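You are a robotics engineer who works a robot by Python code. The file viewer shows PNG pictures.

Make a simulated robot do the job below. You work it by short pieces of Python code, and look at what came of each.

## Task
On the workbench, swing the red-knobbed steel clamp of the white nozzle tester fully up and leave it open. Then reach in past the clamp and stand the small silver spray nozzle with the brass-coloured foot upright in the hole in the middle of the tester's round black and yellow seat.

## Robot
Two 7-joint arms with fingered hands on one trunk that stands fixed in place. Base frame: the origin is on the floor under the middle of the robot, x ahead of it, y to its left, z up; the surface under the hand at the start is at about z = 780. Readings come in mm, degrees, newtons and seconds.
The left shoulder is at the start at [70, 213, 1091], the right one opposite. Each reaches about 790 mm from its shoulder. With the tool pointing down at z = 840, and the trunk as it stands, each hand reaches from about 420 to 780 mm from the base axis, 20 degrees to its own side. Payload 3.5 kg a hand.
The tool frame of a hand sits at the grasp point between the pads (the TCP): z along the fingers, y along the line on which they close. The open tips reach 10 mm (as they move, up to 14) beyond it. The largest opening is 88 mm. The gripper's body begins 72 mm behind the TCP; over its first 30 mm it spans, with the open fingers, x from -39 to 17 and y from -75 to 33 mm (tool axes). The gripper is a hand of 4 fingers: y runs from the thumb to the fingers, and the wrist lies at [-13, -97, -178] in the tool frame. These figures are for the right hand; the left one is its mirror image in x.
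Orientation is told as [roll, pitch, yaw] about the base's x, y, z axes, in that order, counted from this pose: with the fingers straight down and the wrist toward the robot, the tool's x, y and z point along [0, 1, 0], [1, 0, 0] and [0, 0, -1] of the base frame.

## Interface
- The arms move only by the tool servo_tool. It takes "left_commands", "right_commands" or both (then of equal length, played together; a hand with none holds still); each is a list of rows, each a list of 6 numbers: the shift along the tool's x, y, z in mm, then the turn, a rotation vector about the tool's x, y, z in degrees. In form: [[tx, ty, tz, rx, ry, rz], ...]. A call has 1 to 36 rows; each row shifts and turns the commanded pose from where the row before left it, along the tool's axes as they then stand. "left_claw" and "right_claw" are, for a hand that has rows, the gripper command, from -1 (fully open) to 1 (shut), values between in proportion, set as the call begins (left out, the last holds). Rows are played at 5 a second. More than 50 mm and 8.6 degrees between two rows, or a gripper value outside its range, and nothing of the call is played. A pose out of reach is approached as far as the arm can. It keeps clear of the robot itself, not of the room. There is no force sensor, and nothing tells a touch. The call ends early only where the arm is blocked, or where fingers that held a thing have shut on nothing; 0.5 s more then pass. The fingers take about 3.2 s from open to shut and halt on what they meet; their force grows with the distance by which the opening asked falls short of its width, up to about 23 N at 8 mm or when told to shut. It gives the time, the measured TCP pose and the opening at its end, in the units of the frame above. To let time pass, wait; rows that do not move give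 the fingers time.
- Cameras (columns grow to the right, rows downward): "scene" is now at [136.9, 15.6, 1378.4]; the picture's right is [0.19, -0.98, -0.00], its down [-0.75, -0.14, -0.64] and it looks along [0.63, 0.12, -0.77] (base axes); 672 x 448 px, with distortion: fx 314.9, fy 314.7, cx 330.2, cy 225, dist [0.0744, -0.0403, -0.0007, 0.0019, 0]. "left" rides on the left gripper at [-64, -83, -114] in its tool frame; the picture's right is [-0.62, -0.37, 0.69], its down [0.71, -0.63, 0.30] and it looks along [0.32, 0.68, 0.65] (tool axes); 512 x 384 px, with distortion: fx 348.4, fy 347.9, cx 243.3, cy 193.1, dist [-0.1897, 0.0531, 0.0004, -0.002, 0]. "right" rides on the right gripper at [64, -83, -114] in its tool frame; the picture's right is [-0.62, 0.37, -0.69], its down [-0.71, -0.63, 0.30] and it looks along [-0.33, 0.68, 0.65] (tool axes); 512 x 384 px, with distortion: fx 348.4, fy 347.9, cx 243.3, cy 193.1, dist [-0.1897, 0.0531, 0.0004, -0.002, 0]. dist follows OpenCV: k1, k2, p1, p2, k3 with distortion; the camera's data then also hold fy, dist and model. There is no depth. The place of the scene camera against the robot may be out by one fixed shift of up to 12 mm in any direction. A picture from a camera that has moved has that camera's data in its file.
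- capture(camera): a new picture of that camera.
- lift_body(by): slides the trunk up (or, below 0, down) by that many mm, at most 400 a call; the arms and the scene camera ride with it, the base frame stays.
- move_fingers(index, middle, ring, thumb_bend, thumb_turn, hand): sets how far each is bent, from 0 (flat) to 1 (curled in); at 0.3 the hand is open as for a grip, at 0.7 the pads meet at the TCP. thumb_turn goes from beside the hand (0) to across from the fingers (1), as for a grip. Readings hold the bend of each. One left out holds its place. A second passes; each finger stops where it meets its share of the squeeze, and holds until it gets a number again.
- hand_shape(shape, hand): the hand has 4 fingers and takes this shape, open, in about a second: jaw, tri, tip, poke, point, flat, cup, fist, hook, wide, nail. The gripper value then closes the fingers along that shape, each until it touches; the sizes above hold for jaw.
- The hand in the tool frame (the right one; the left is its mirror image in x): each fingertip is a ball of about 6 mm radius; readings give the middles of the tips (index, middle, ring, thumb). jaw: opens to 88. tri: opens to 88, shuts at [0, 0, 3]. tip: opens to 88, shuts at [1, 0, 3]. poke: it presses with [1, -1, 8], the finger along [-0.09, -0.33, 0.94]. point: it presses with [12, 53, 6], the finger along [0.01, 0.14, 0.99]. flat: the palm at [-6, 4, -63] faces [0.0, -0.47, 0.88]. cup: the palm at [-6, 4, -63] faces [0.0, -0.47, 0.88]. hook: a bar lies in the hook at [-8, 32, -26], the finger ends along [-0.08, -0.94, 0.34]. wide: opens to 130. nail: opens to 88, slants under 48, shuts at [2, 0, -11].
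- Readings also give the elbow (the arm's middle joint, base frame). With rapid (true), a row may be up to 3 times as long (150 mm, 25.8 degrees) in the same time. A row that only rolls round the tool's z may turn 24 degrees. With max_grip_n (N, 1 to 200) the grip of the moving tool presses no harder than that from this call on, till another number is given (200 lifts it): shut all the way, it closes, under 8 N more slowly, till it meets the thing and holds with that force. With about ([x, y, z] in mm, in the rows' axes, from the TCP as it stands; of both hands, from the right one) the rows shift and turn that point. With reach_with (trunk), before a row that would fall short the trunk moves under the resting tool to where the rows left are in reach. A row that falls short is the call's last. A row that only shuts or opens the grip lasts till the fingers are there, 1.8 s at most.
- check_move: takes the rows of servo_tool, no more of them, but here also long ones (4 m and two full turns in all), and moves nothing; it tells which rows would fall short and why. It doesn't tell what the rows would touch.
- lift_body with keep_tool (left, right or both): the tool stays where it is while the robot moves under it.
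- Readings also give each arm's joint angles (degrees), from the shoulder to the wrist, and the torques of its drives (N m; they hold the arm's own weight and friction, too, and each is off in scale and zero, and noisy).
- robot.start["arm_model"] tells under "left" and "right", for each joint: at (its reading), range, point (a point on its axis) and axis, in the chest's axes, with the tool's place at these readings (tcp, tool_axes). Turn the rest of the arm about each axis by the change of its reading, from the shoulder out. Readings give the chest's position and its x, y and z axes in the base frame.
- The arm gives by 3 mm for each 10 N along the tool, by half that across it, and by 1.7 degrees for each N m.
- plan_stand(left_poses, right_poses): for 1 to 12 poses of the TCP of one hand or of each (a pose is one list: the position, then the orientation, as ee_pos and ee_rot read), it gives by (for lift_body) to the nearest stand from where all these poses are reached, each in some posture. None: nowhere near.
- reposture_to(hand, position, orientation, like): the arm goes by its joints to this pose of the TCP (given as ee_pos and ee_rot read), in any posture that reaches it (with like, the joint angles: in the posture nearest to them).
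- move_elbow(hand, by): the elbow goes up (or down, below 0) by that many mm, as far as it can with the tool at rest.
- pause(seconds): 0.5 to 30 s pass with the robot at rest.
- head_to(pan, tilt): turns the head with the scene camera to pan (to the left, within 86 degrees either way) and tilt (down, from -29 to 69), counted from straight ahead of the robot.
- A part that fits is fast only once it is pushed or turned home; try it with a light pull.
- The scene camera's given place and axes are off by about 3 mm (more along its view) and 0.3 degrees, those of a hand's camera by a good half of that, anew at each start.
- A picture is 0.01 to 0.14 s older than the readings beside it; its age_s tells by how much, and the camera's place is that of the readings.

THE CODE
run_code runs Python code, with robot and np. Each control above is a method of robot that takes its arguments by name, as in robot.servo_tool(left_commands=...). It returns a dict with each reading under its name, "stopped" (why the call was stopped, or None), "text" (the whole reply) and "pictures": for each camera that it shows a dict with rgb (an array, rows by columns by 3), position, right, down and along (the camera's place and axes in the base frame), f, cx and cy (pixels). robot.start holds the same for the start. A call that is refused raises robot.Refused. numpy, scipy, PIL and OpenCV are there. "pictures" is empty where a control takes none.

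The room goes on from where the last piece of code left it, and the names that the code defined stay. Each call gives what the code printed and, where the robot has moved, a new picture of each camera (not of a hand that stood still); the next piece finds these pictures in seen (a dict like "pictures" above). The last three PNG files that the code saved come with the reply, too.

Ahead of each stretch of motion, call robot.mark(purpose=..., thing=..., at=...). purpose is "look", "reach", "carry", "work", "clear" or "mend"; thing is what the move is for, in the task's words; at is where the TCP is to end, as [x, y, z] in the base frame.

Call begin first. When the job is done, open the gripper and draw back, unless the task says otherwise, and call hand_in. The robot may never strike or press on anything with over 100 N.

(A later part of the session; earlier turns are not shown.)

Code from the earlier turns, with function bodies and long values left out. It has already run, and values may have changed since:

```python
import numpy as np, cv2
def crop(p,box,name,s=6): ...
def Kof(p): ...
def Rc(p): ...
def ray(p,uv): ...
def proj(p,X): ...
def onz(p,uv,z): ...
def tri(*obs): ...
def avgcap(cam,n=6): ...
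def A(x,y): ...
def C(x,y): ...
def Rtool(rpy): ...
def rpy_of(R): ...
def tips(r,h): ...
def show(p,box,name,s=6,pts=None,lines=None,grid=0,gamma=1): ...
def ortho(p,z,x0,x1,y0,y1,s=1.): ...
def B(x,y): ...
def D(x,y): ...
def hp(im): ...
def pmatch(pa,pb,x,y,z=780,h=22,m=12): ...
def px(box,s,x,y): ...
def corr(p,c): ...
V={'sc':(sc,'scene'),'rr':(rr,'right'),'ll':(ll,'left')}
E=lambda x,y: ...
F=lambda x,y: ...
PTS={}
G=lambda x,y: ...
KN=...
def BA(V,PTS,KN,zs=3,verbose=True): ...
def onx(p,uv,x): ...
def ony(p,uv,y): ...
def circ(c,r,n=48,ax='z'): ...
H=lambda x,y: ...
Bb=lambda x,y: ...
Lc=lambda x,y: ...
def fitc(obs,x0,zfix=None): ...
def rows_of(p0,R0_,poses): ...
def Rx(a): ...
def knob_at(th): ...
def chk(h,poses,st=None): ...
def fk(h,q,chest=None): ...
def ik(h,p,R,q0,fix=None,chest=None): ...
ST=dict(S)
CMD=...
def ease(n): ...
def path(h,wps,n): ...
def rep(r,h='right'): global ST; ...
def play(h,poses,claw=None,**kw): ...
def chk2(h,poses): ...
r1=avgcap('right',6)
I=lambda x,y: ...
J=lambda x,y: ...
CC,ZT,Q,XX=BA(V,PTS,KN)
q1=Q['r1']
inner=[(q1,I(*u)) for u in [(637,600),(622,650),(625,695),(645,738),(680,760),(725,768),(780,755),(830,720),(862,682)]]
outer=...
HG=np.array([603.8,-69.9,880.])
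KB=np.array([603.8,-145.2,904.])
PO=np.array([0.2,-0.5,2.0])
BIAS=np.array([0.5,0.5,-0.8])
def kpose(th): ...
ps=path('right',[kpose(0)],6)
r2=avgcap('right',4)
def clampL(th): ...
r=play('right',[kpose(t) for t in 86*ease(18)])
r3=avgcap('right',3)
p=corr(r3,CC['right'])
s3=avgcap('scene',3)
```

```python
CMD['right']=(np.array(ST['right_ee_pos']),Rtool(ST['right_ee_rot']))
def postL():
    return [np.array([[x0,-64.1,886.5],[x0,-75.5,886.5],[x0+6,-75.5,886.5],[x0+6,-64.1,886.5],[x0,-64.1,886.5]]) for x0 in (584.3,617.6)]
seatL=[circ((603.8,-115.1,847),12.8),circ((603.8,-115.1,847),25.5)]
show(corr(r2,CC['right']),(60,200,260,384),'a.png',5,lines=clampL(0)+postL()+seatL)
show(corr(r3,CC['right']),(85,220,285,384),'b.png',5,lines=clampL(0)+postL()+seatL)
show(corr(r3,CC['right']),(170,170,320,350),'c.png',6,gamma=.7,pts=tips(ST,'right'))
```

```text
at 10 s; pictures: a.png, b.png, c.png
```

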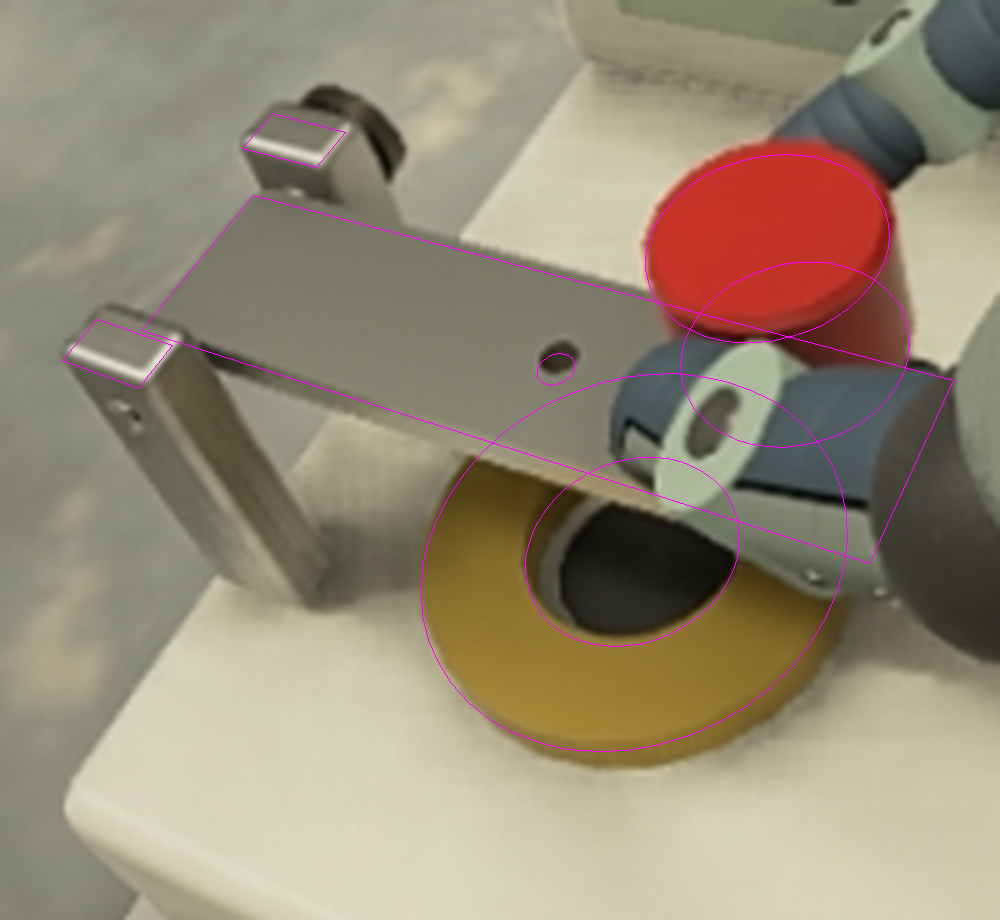

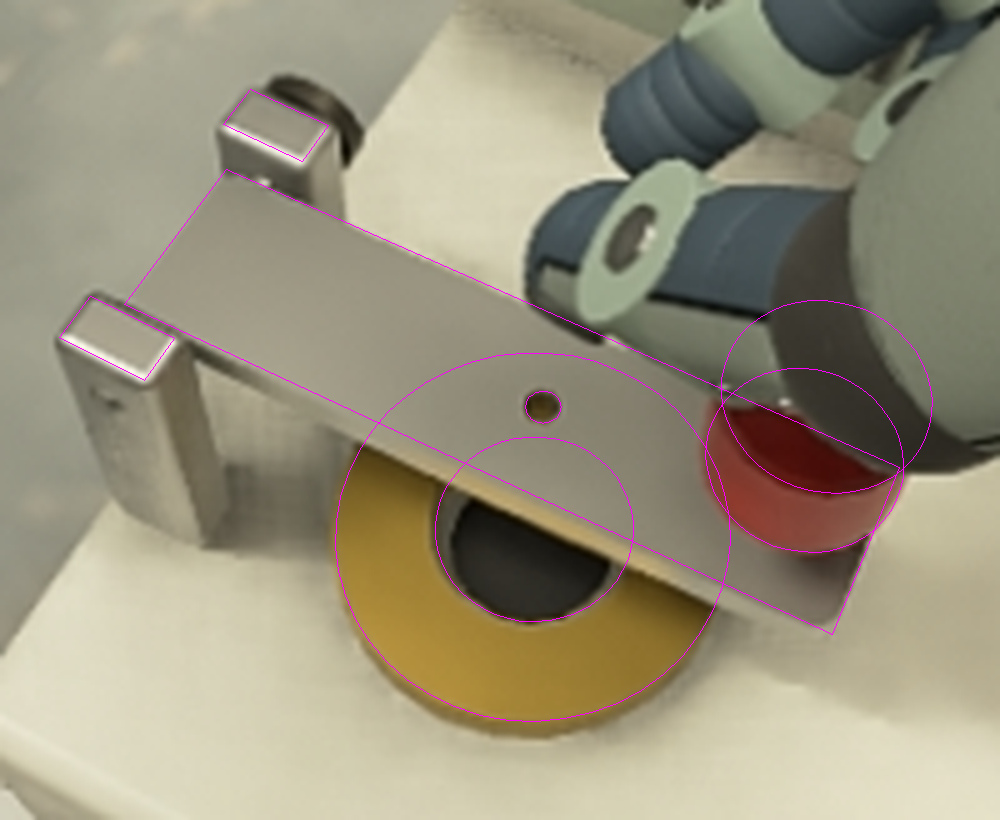

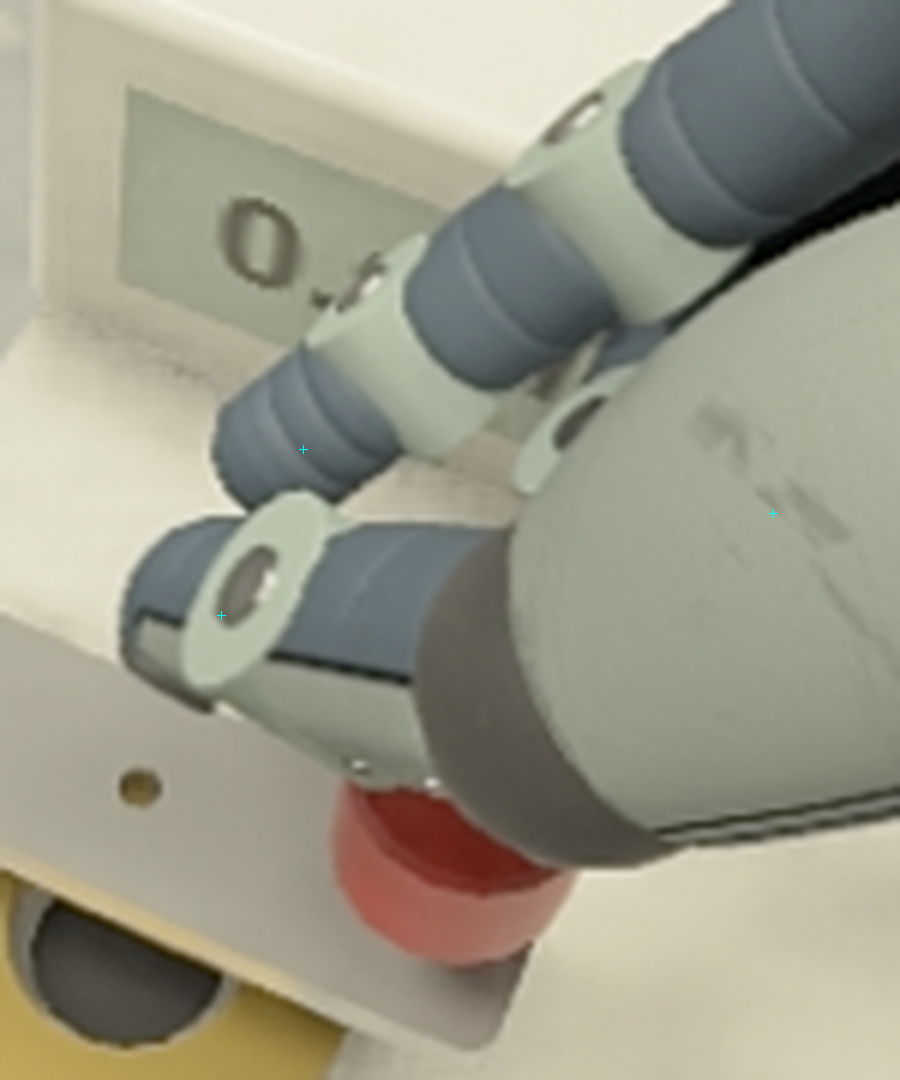

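```python
GP=np.array([603.8,-144.0,892.0]); PO=np.array([0.6,-0.5,2.8]); BIAS=np.array([0.5,0.8,-0.3])
def gpose(th,G=None):
    G=GP if G is None else G
    R=Rtool([62-th*0.65,0,0]); return (HG+Rx(-th)@(G-HG)-R@PO-BIAS,R)
ps=path('right',[((603.5,-146,929),[50,0,0]),gpose(0)],13)
c=chk2('right',ps+[gpose(t) for t in range(5,116,5)]); print(c)
robot.mark(purpose='mend',thing='red knob of the steel clamp',at=[float(v) for v in gpose(0)[0]])
r=play('right',ps,claw=0.05,max_grip_n=200)
print(tips(ST,'right'))
r=play('right',[ps[-1]],claw=1.0)
print(tips(ST,'right'))
r4=avgcap('right',3); p=corr(r4,CC['right'])
show(p,(60,170,290,384),'a.png',5,pts=tips(ST,'right'),lines=clampL(0)+postL())
show(corr(avgcap('scene',3),CC['scene']),(395,170,515,260),'b.png',8,lines=clampL(0))
```

```text
every row is in reach
t 13.0 stopped None
  ee_pos [604.2, -148.6, 895.1]
  ee_rot [61.9, 0.1, 0.0]
  gripper_width 40.3
  fingertips [[-0.3, 26.0, 4.2], [-6.9, -3.7, -39.8], [-20.6, -5.7, -45.6], [-0.4, -28.0, 1.7]]
  bend [0.51, 0.93, 0.95, 0.53, 1.0]
  joint angles [113.0, 34.8, 14.5, 85.6, -40.2, -7.3, 3.6]
  joint torques [13.38, -2.25, 4.31, -3.23, -1.29, 0.31, 0.05]
  elbow [308.0, -376.2, 1162.4]
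  chest [2.9, -0.9, 1090.0] cmd [ 603.8  -147.55  893.08] [62.  0.  0.]
[[ 630.2  -145.04  892.81]
 [ 600.52 -186.96  907.77]
 [ 598.51 -198.53  898.42]
 [ 576.2  -147.29  894.  ]]
t 14.9 stopped None
  ee_pos [605.7, -149.2, 891.9]
  ee_rot [61.8, 0.2, -0.1]
  gripper_width 11.1
  fingertips [[1.0, 7.4, 3.6], [-6.8, -3.3, -43.6], [-20.4, -6.2, -49.4], [-1.6, -8.0, 0.7]]
  bend [0.7, 0.96, 0.97, 0.64, 1.0]
  joint angles [112.9, 34.8, 14.4, 85.5, -40.1, -7.2, 3.5]
  joint torques [16.66, -1.67, 5.83, -3.07, -2.54, -0.01, 0.2]
  elbow [308.4, -377.4, 1163.1]
  chest [6.0, -0.7, 1090.1] cmd [ 603.8  -147.55  893.08] [62.  0.  0.]
[[ 613.1  -145.57  891.05]
 [ 602.38 -190.83  906.52]
 [ 599.43 -202.37  897.29]
 [ 597.69 -149.33  890.19]]
at 15 s; pictures: scene, right, a.png, b.png
```

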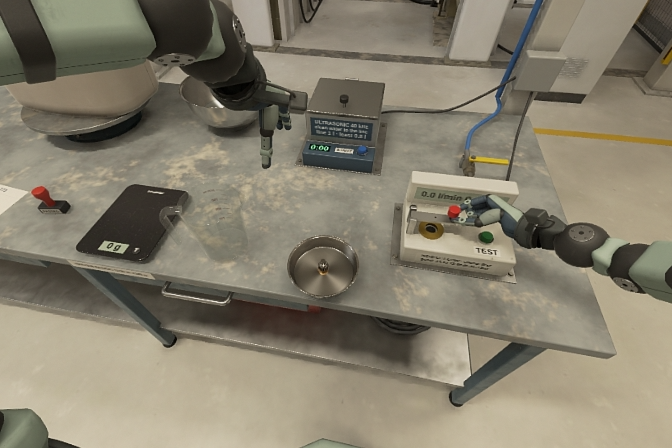

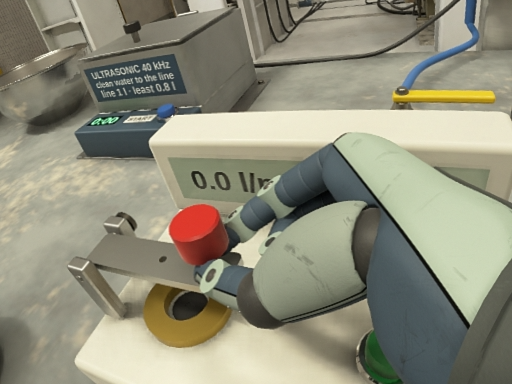

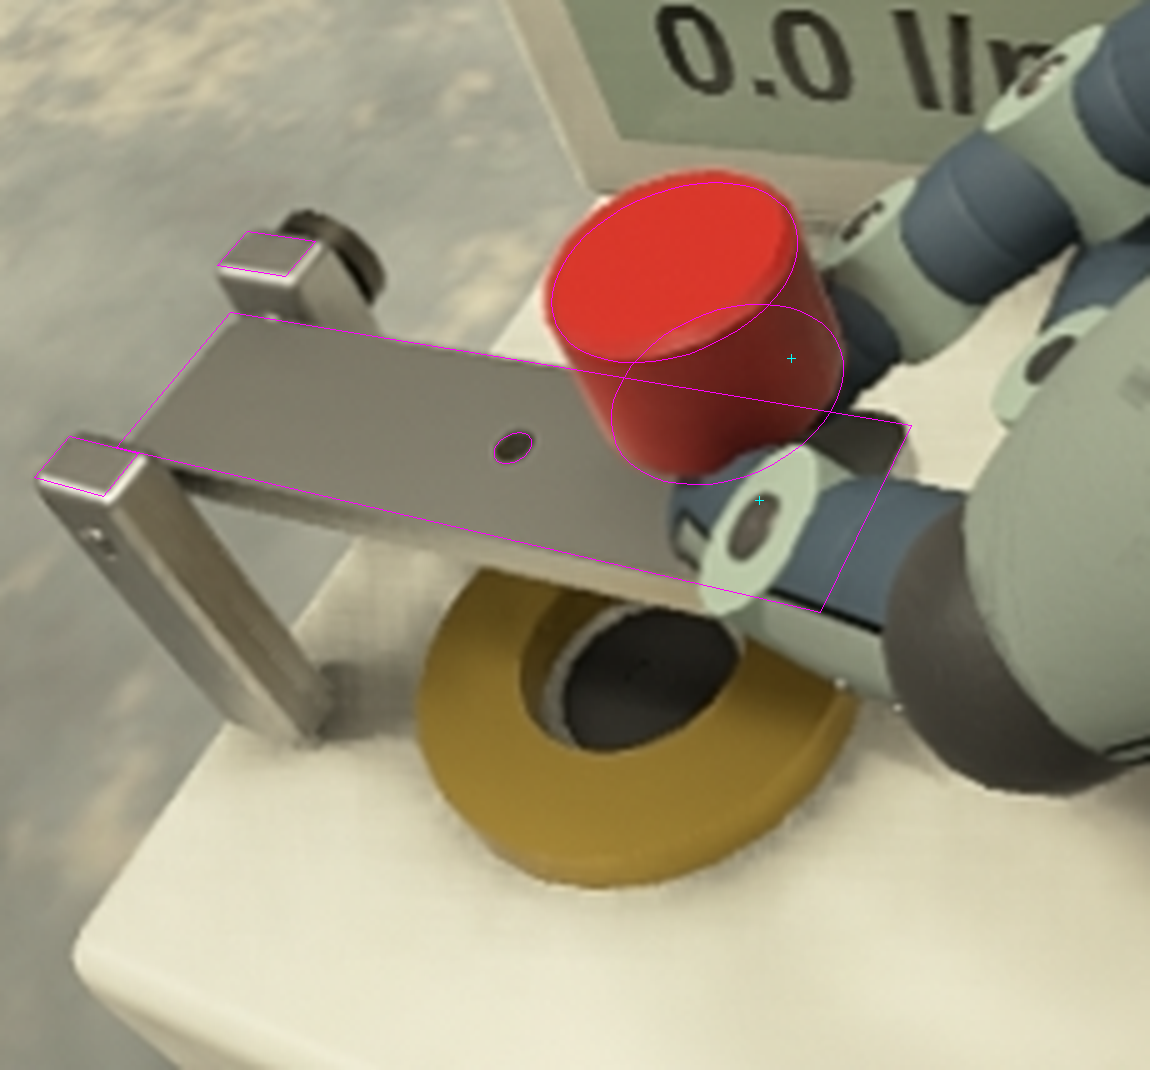

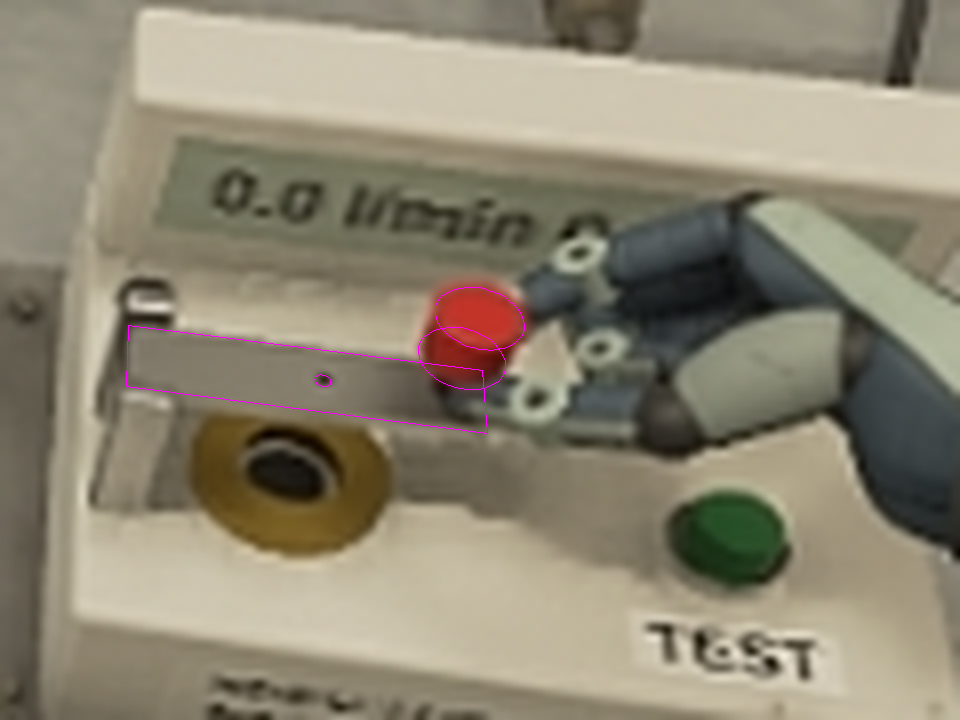

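```python
def jac(h,q):
    q=np.array(q,float); p,R,_=fk(h,q); Jm=[]
    for i in range(7):
        d=q.copy(); d[i]+=.01; Jm.append((fk(h,d)[0]-p)/np.radians(.01)/1000)
    return np.array(Jm)
def greg(q):
    def hts(q):
        p,R,pts=fk('right',q); return np.r_[pts[3][2],pts[4][2],pts[5][2],100*R[2]]/1000
    q=np.array(q,float); return np.array([(hts(q+.01*np.eye(7)[i])-hts(q))/np.radians(.01) for i in range(7)])
FREE=[([169.8,5.0,-17.5,115.1,-9.9,-17.8,-12.5],[8.48,-2.4,0.62,-5.7,-0.29,0.42,0.12]),([124.5,35.7,8.2,88.1,-35.3,-12.1,3.5],[13.45,-2.78,3.83,-3.71,-1.09,0.26,0.07]),([119.8,31.8,11.2,89.5,-34.7,-5.5,2.8],[13.79,-2.46,3.9,-3.73,-1.23,0.35,0.08]),([133.4,20.7,8.4,95.9,-20.5,-3.9,5.9],[13.33,-1.73,3.02,-4.91,-0.86,0.3,0.18]),([113.0,34.8,14.5,85.6,-40.2,-7.3,3.6],[13.38,-2.25,4.31,-3.23,-1.29,0.31,0.05])]
SG=np.array([.3,.3,.15,.2,.06,.06,.04])
def fitg():
    global GW
    Am=np.vstack([np.c_[greg(q),np.eye(7)]/SG[:,None] for q,t in FREE]+[np.c_[np.zeros((7,6)),np.diag(1/SG)]]); b=np.r_[np.concatenate([np.array(t)/SG for q,t in FREE]),np.zeros(7)]
    GW=np.linalg.lstsq(Am,b,rcond=None)[0]
def force(q=None,t=None):
    q=ST['right_joint angles'] if q is None else q; t=ST['right_joint torques'] if t is None else t
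    e=np.array(t)-np.c_[greg(q),np.eye(7)]@GW
    return np.linalg.lstsq(jac('right',q)/SG[:,None],e/SG,rcond=None)[0]   # force the hand exerts
fitg(); print([force(q,t) for q,t in FREE]); print('now',force())
G2=GP+[0,1.5,0]
robot.mark(purpose='work',thing='red-knobbed steel clamp',at=[float(v) for v in gpose(105,G2)[0]])
r=play('right',[gpose(10*s,GP+(G2-GP)*min(1,3*s)) for s in ease(6)])
print('F',force(),tips(ST,'right'))
r5=avgcap('right',3); p=corr(r5,CC['right'])
show(p,(60,170,290,384),'a.png',5,pts=tips(ST,'right'),lines=clampL(10)+postL())
```

```text
[array([ 0.51,  0.2 , -0.64]), array([-0.75, -0.86,  0.32]), array([ 0.19, -0.11,  0.24]), array([-0.36, -0.45,  0.27]), array([ 0.65,  0.77, -0.26])]
now [-3.38 -0.53  5.81]
t 16.6 stopped None
  ee_pos [605.1, -149.9, 904.6]
  ee_rot [55.6, 0.1, -0.3]
  gripper_width 4.3
  fingertips [[0.8, 5.4, 3.1], [-6.8, -3.3, -43.6], [-20.4, -6.2, -49.4], [-2.1, -5.0, 1.4]]
  bend [0.7, 0.96, 0.98, 0.67, 1.0]
  joint angles [119.5, 32.2, 11.5, 89.2, -34.7, -5.9, 2.8]
  joint torques [15.69, -5.91, 8.24, -1.69, -3.39, -0.56, 0.31]
  elbow [301.5, -367.4, 1191.1]
  chest [4.7, -2.6, 1090.0] cmd [ 603.8  -142.76  905.82] [55.5  0.   0. ]
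F [-2.25  8.69  4.04] [[ 610.51 -146.92  903.5 ]
 [ 601.62 -189.7   923.63]
 [ 598.65 -202.15  915.69]
 [ 600.1  -149.91  902.09]]
at 17 s; pictures: scene, right, a.png
```

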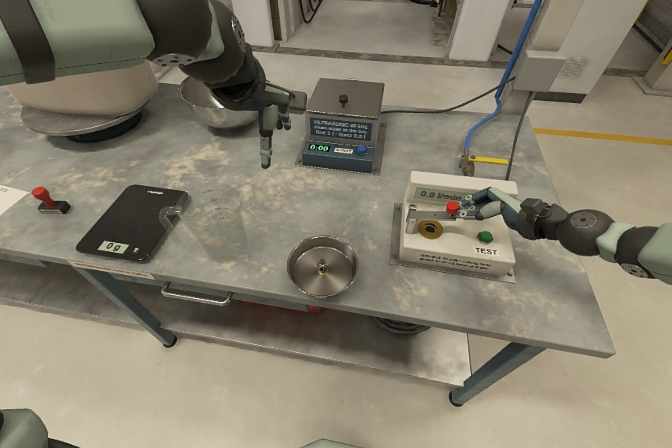

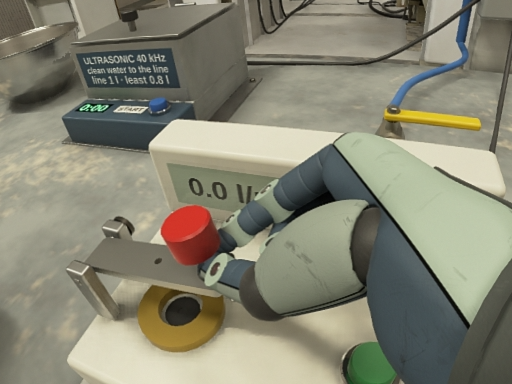

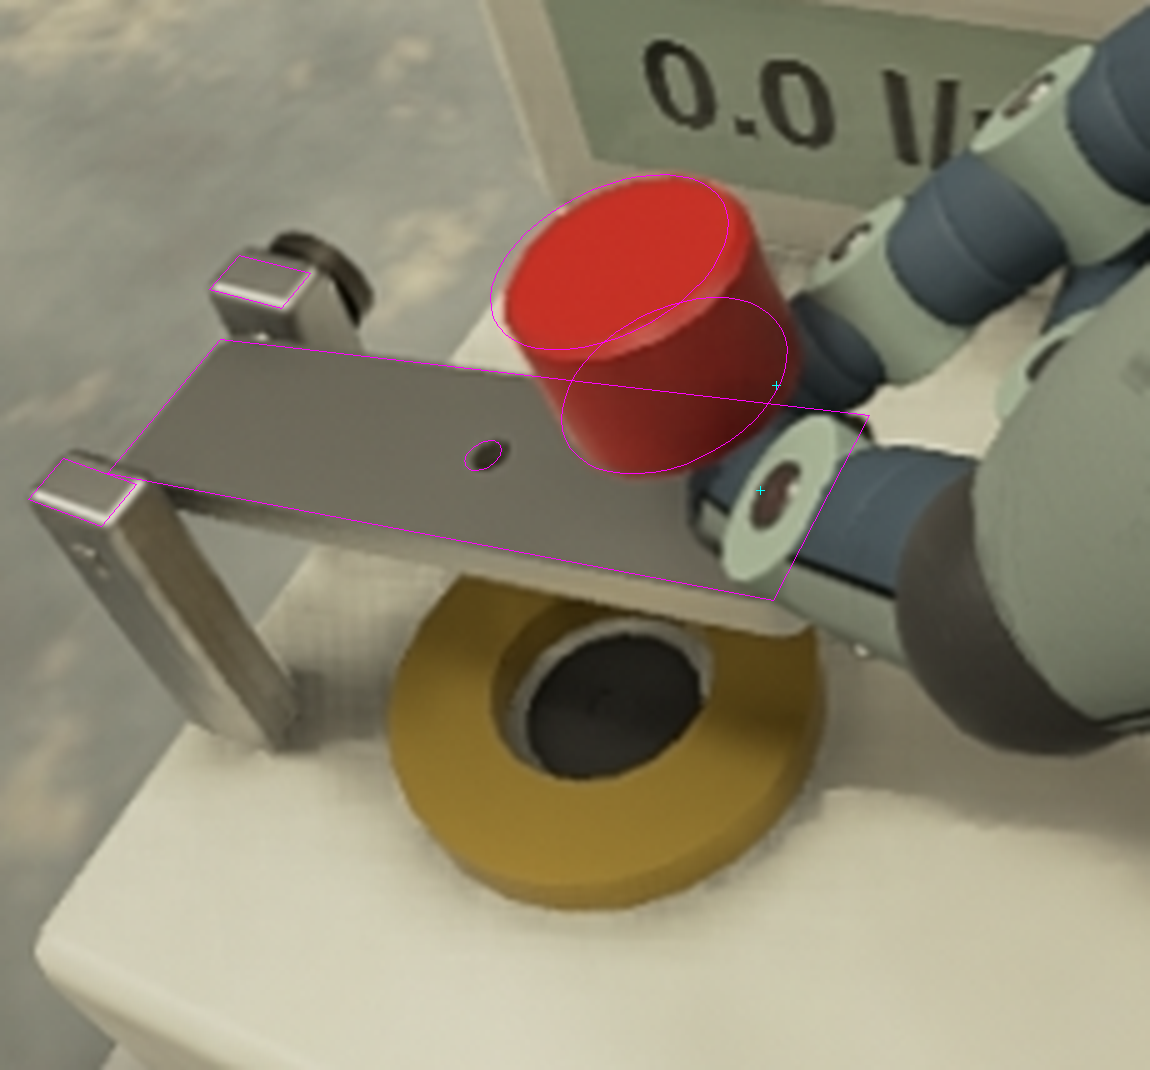

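```python
r=play('right',[gpose(10+50*s,G2) for s in ease(14)])
print('F',force(),tips(ST,'right'))
if r['stopped']: CMD['right']=(np.array(ST['right_ee_pos']),Rtool(ST['right_ee_rot']))
r6=avgcap('right',3); p=corr(r6,CC['right'])
show(p,(60,170,290,384),'a.png',5,pts=tips(ST,'right'),lines=clampL(60)+postL())
```

```text
t 19.9 stopped None
  ee_pos [606.2, -99.5, 958.2]
  ee_rot [23.1, -0.5, -0.3]
  gripper_width 4.2
  fingertips [[2.4, 4.1, 3.4], [-6.8, -3.3, -43.6], [-21.0, -4.4, -50.6], [0.0, -4.9, 0.9]]
  bend [0.71, 0.96, 0.98, 0.67, 1.0]
  joint angles [140.2, 6.3, 9.9, 96.0, -7.2, -5.7, 10.9]
  joint torques [10.52, -1.5, 2.78, -2.75, -0.74, -0.45, 0.07]
  elbow [278.8, -239.9, 1297.4]
  chest [2.5, -0.3, 1090.2] cmd [603.8  -98.25 951.52] [23.  0.  0.]
F [-2.06  2.69 -5.27] [[ 610.34  -95.98  956.05]
 [ 602.45 -122.84  995.61]
 [ 601.26 -138.64  996.46]
 [ 601.31  -99.12  957.33]]
at 20 s; pictures: scene, right, a.png
```

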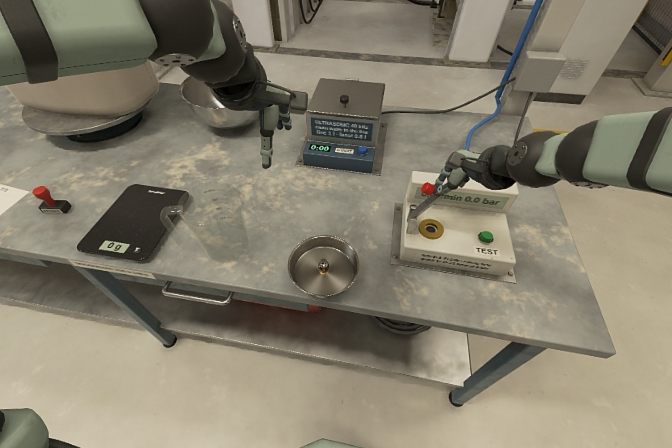

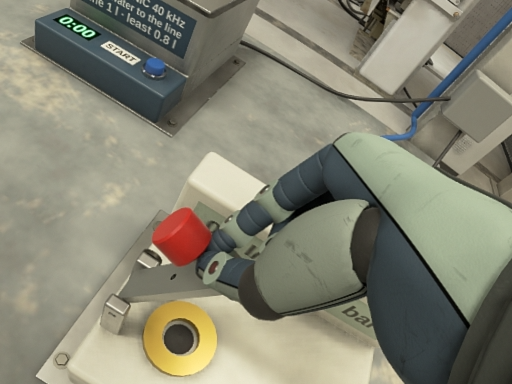

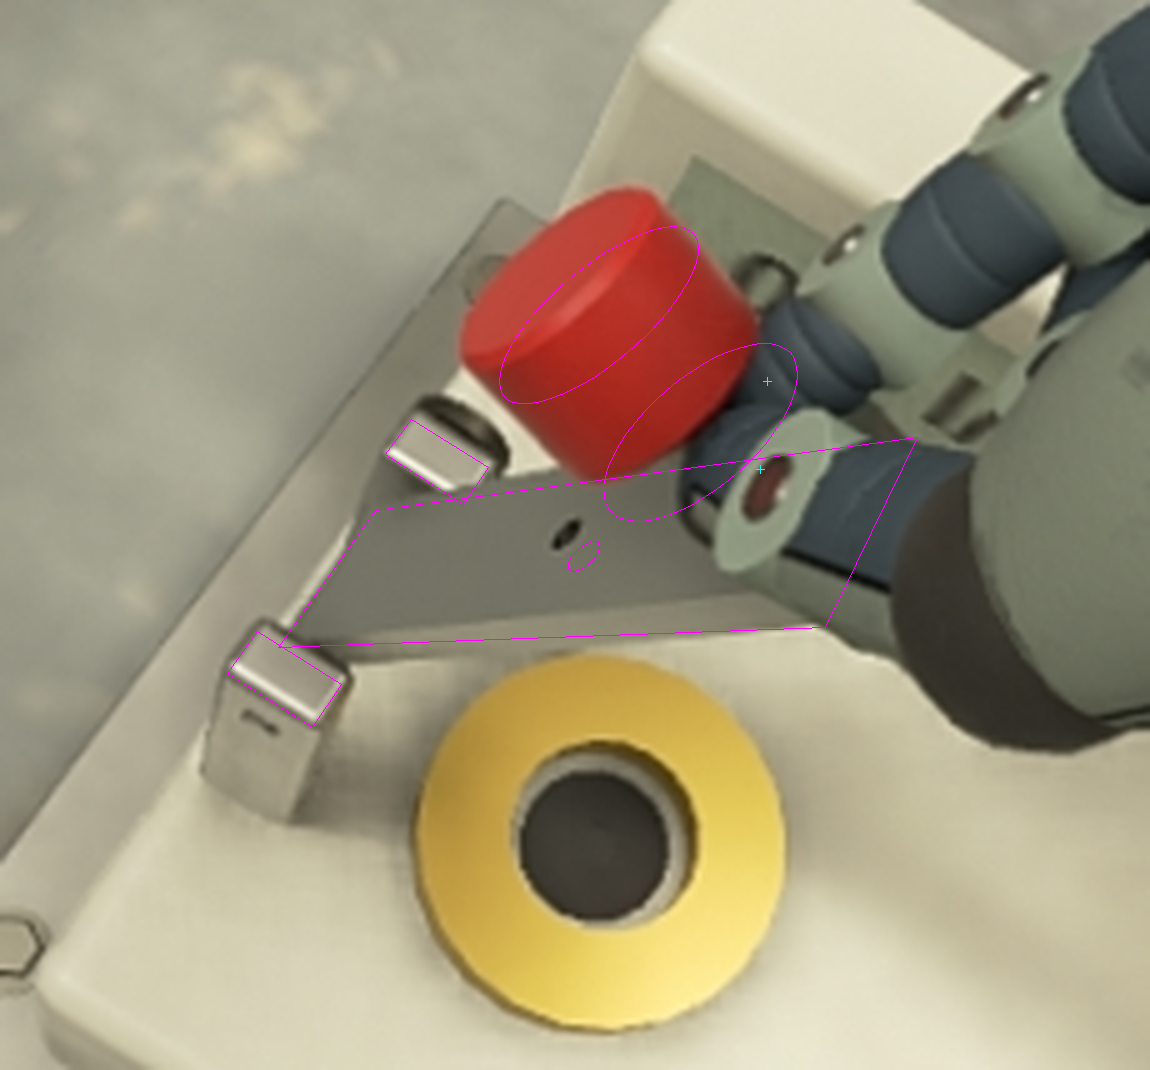

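```python
r6=avgcap('right',8)
ps=[gpose(60+32*s,G2) for s in ease(10)]; print(chk2('right',ps+[gpose(t,G2) for t in range(95,121,3)]))
r=play('right',ps)
print('F',force(),tips(ST,'right'))
if r['stopped']: CMD['right']=(np.array(ST['right_ee_pos']),Rtool(ST['right_ee_rot']))
r7=avgcap('right',6); p=corr(r7,CC['right']); s7=avgcap('scene',4)
show(p,(80,170,310,384),'a.png',5,pts=tips(ST,'right'),lines=clampL(95)+postL())
show(corr(s7,CC['scene']),(360,150,480,255),'b.png',8,lines=clampL(95)+postL())
```

```text
every row is in reach
t 22.2 stopped None
  ee_pos [606.1, -55.0, 961.6]
  ee_rot [2.5, -0.3, 0.1]
  gripper_width 4.2
  fingertips [[2.4, 4.1, 3.4], [-6.8, -3.3, -43.6], [-21.0, -4.4, -50.6], [0.0, -4.9, 0.9]]
  bend [0.71, 0.96, 0.98, 0.67, 1.0]
  joint angles [142.2, -11.4, 15.3, 89.6, 10.3, -14.4, 13.6]
  joint torques [8.82, 2.94, 0.57, -2.38, 0.12, -0.85, -0.04]
  elbow [268.6, -148.7, 1300.1]
  chest [2.8, 0.9, 1090.0] cmd [603.8  -56.88 955.21] [2.2 0.  0. ]
F [-3.69 -1.24 -6.48] [[ 610.21  -52.45  958.33]
 [ 602.59  -63.7  1004.84]
 [ 601.48  -78.2  1011.21]
 [ 601.2   -54.97  960.68]]
at 22 s; pictures: scene, right, a.png, b.png
```

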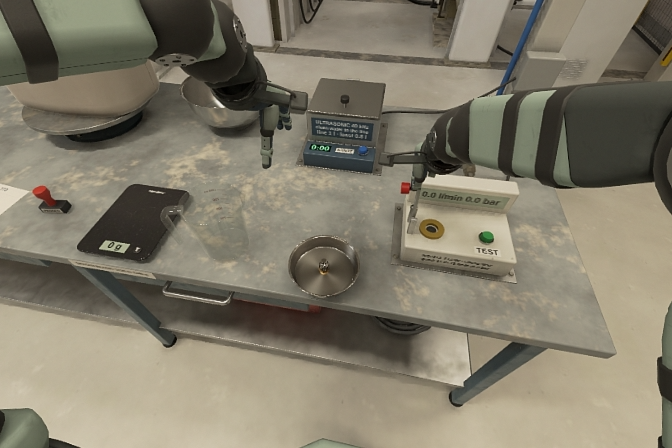

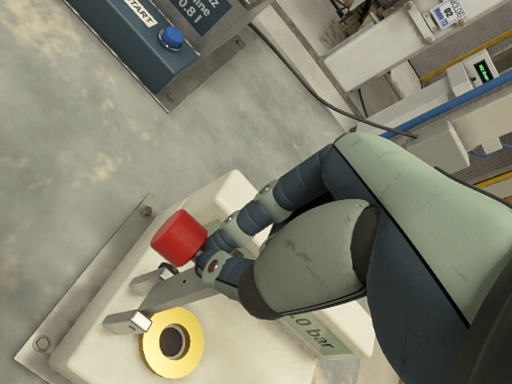

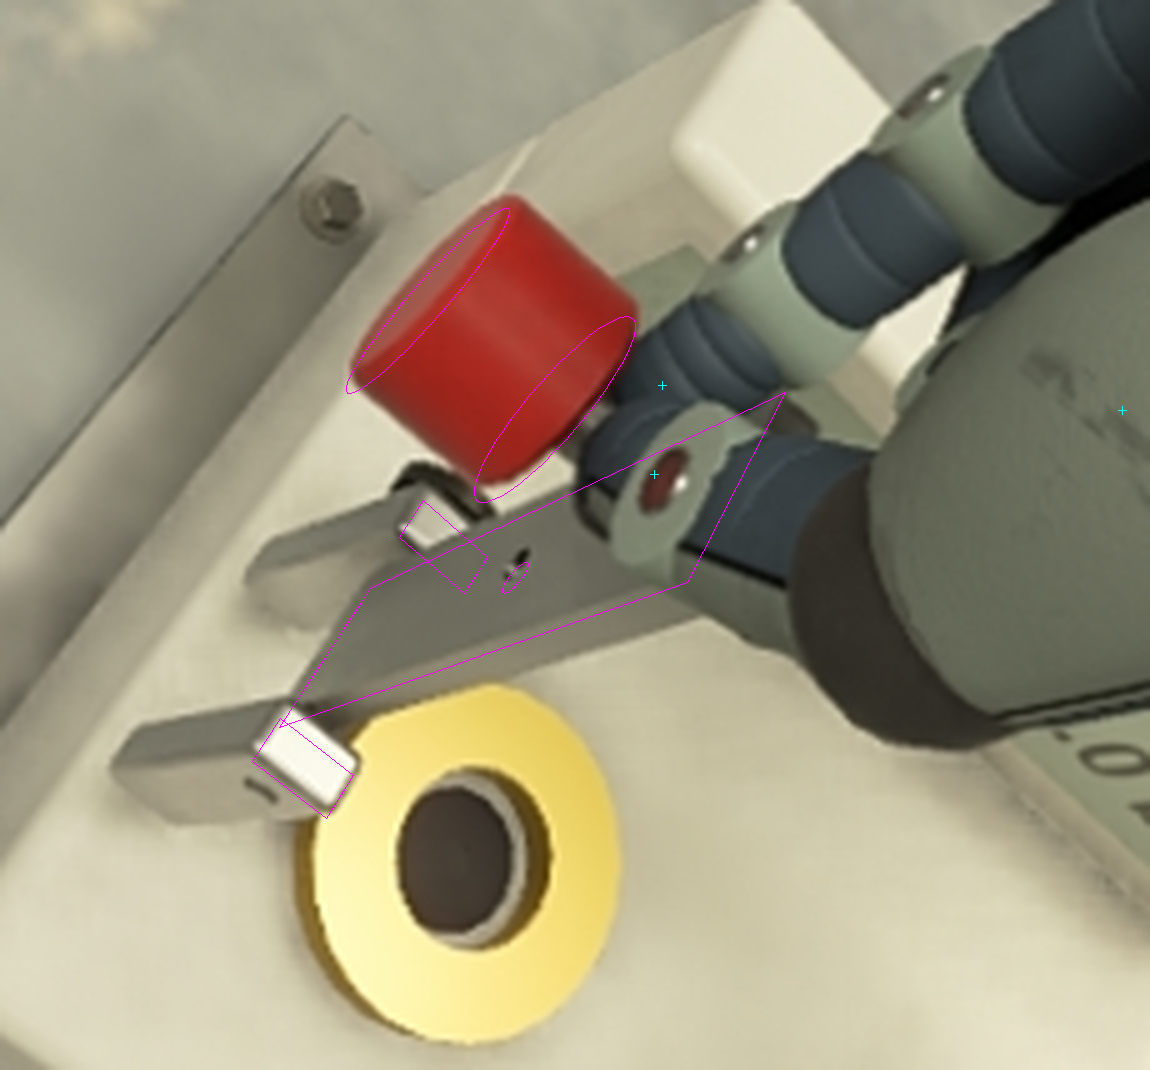

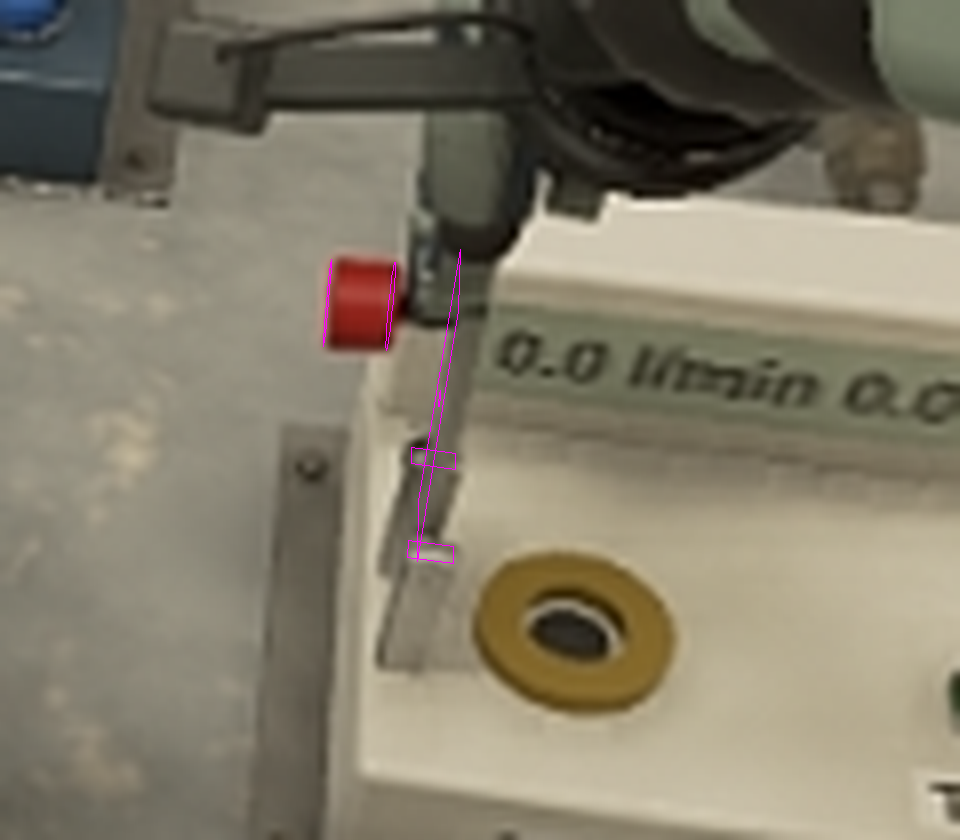

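```python
def tang():
    f=force(); t=tips(ST,'right'); m=(t[0]+t[3])/2-HG; a=np.arctan2(m[2],-m[1])
    return 'F',f,'tip angle',np.degrees(a),'rad',np.hypot(m[1],m[2]),'Ft',f[1]*np.sin(a)+f[2]*np.cos(a)
print(tang())
r=play('right',[gpose(92+11*s,G2) for s in ease(5)])
print(tang())
if r['stopped']: CMD['right']=(np.array(ST['right_ee_pos']),Rtool(ST['right_ee_rot']))
r8=avgcap('right',6); p=corr(r8,CC['right']); s8=avgcap('scene',4)
show(p,(80,170,310,384),'a.png',5,pts=tips(ST,'right'),lines=clampL(105)+postL())
show(corr(s8,CC['scene']),(360,150,480,255),'b.png',8,lines=clampL(105)+postL())
```

```text
('F', array([-3.69, -1.24, -6.48]), 'tip angle', np.float64(101.51178348035596), 'rad', np.float64(81.13445035066354), 'Ft', np.float64(0.07740658593904803))
t 23.5 stopped None
  ee_pos [606.2, -40.9, 956.4]
  ee_rot [-4.8, -0.5, 0.1]
  gripper_width 4.2
  fingertips [[2.4, 4.1, 3.4], [-6.8, -3.3, -43.6], [-21.0, -4.4, -50.6], [0.0, -4.9, 0.9]]
  bend [0.71, 0.96, 0.98, 0.67, 1.0]
  joint angles [139.7, -14.5, 21.5, 85.0, 22.8, -17.1, 9.1]
  joint torques [8.85, 3.03, 0.82, -2.76, 0.23, -0.72, 0.03]
  elbow [275.6, -127.1, 1288.7]
  chest [2.4, 1.0, 1090.2] cmd [603.8  -43.03 951.18] [-4.95  0.    0.  ]
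('F', array([-3.11, -1.24, -6.34]), 'tip angle', np.float64(112.0366365119569), 'rad', np.float64(79.9980486782139), 'Ft', np.float64(1.2246803614181563))
at 24 s; pictures: scene, right, a.png, b.png
```

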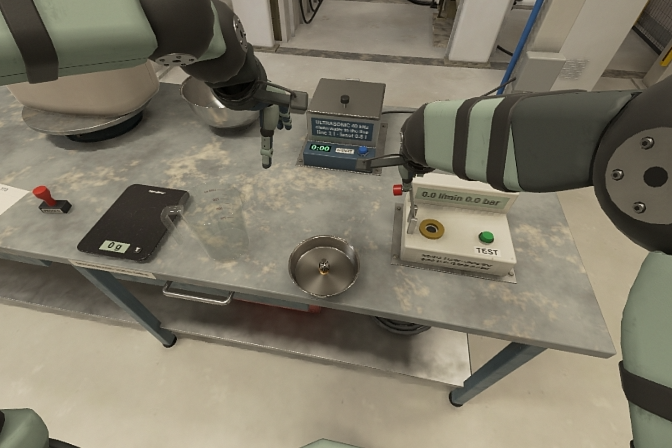

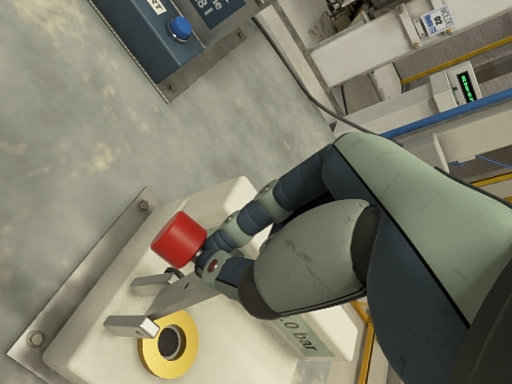

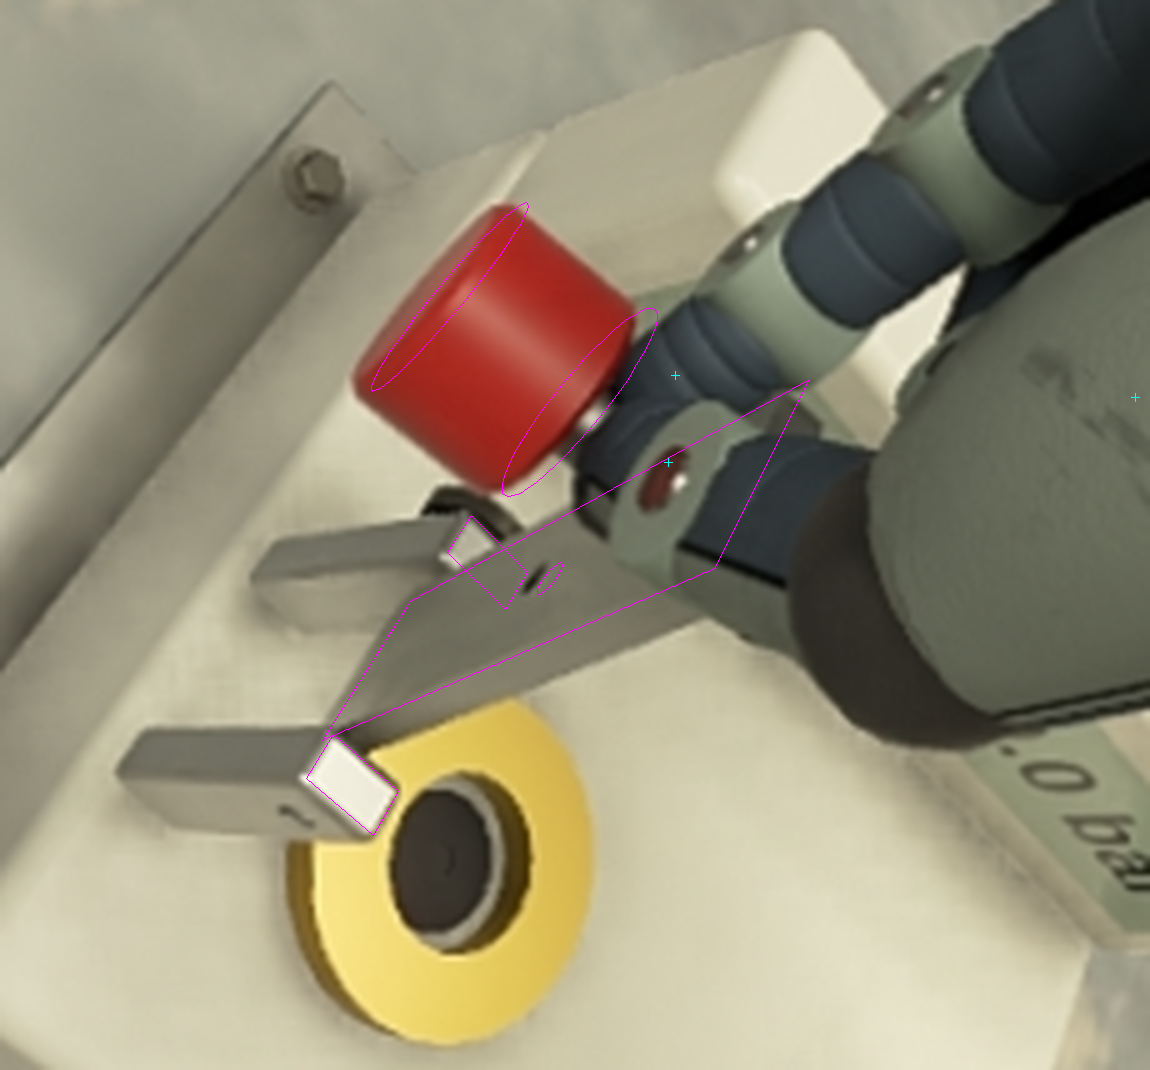

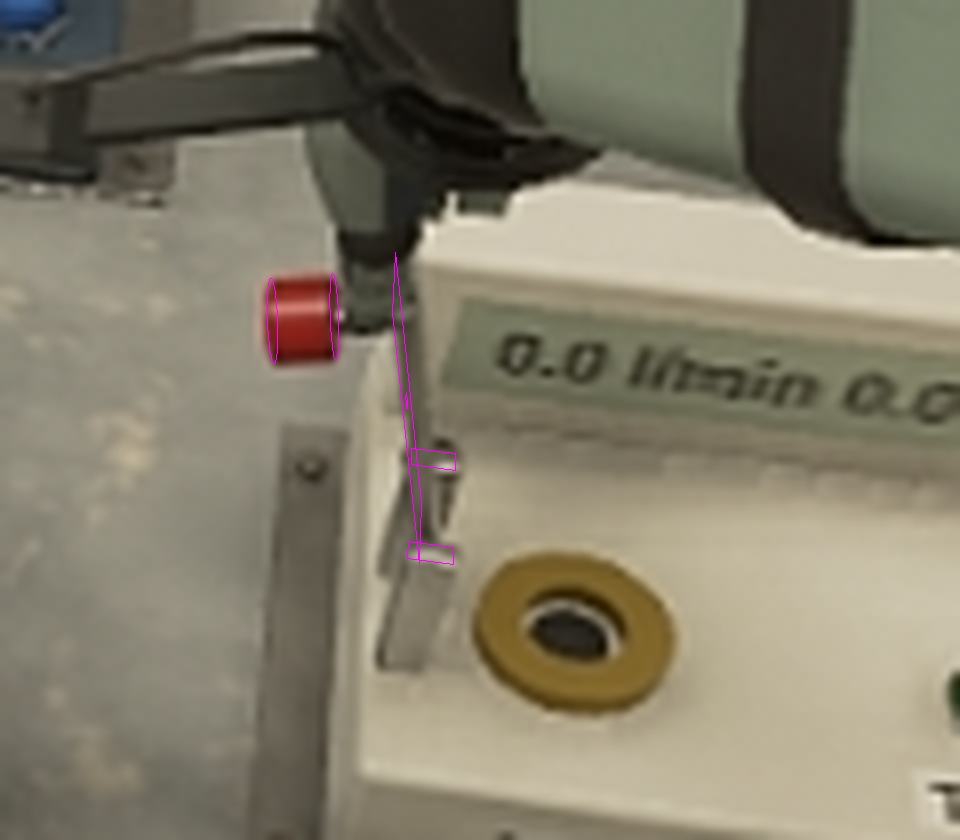

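```python
ps=[gpose(103+9*s,G2) for s in ease(5)]; c=chk2('right',ps); print(c)
if c.startswith('every'):
    r=play('right',ps)
    print(tang())
    if r['stopped']: CMD['right']=(np.array(ST['right_ee_pos']),Rtool(ST['right_ee_rot']))
    r9=avgcap('right',6); p=corr(r9,CC['right']); s9=avgcap('scene',4)
    show(p,(80,170,310,384),'a.png',5,pts=tips(ST,'right'),lines=clampL(110)+postL())
    show(corr(s9,CC['scene']),(360,150,480,255),'b.png',8,lines=clampL(110)+postL())
```

```text
every row is in reach
t 24.8 stopped None
  ee_pos [606.6, -36.9, 955.0]
  ee_rot [-11.0, -1.0, -0.3]
  gripper_width 4.4
  fingertips [[2.4, 4.1, 3.4], [-6.8, -3.3, -43.6], [-21.0, -4.4, -50.6], [-1.6, -5.2, 1.9]]
  bend [0.71, 0.96, 0.98, 0.67, 1.0]
  joint angles [136.3, -15.9, 27.4, 79.9, 35.4, -18.2, 2.4]
  joint torques [5.59, 1.07, 5.42, -2.23, -2.54, -0.98, 0.36]
  elbow [285.3, -122.1, 1274.7]
  chest [1.5, -1.1, 1090.3] cmd [603.8  -32.44 945.98] [-10.8   0.    0. ]
('F', array([ -2.04,   8.42, -13.  ]), 'tip angle', np.float64(114.45709899295197), 'rad', np.float64(79.44132220653171), 'Ft', np.float64(13.042238493164806))
at 25 s; pictures: scene, right, a.png, b.png
```

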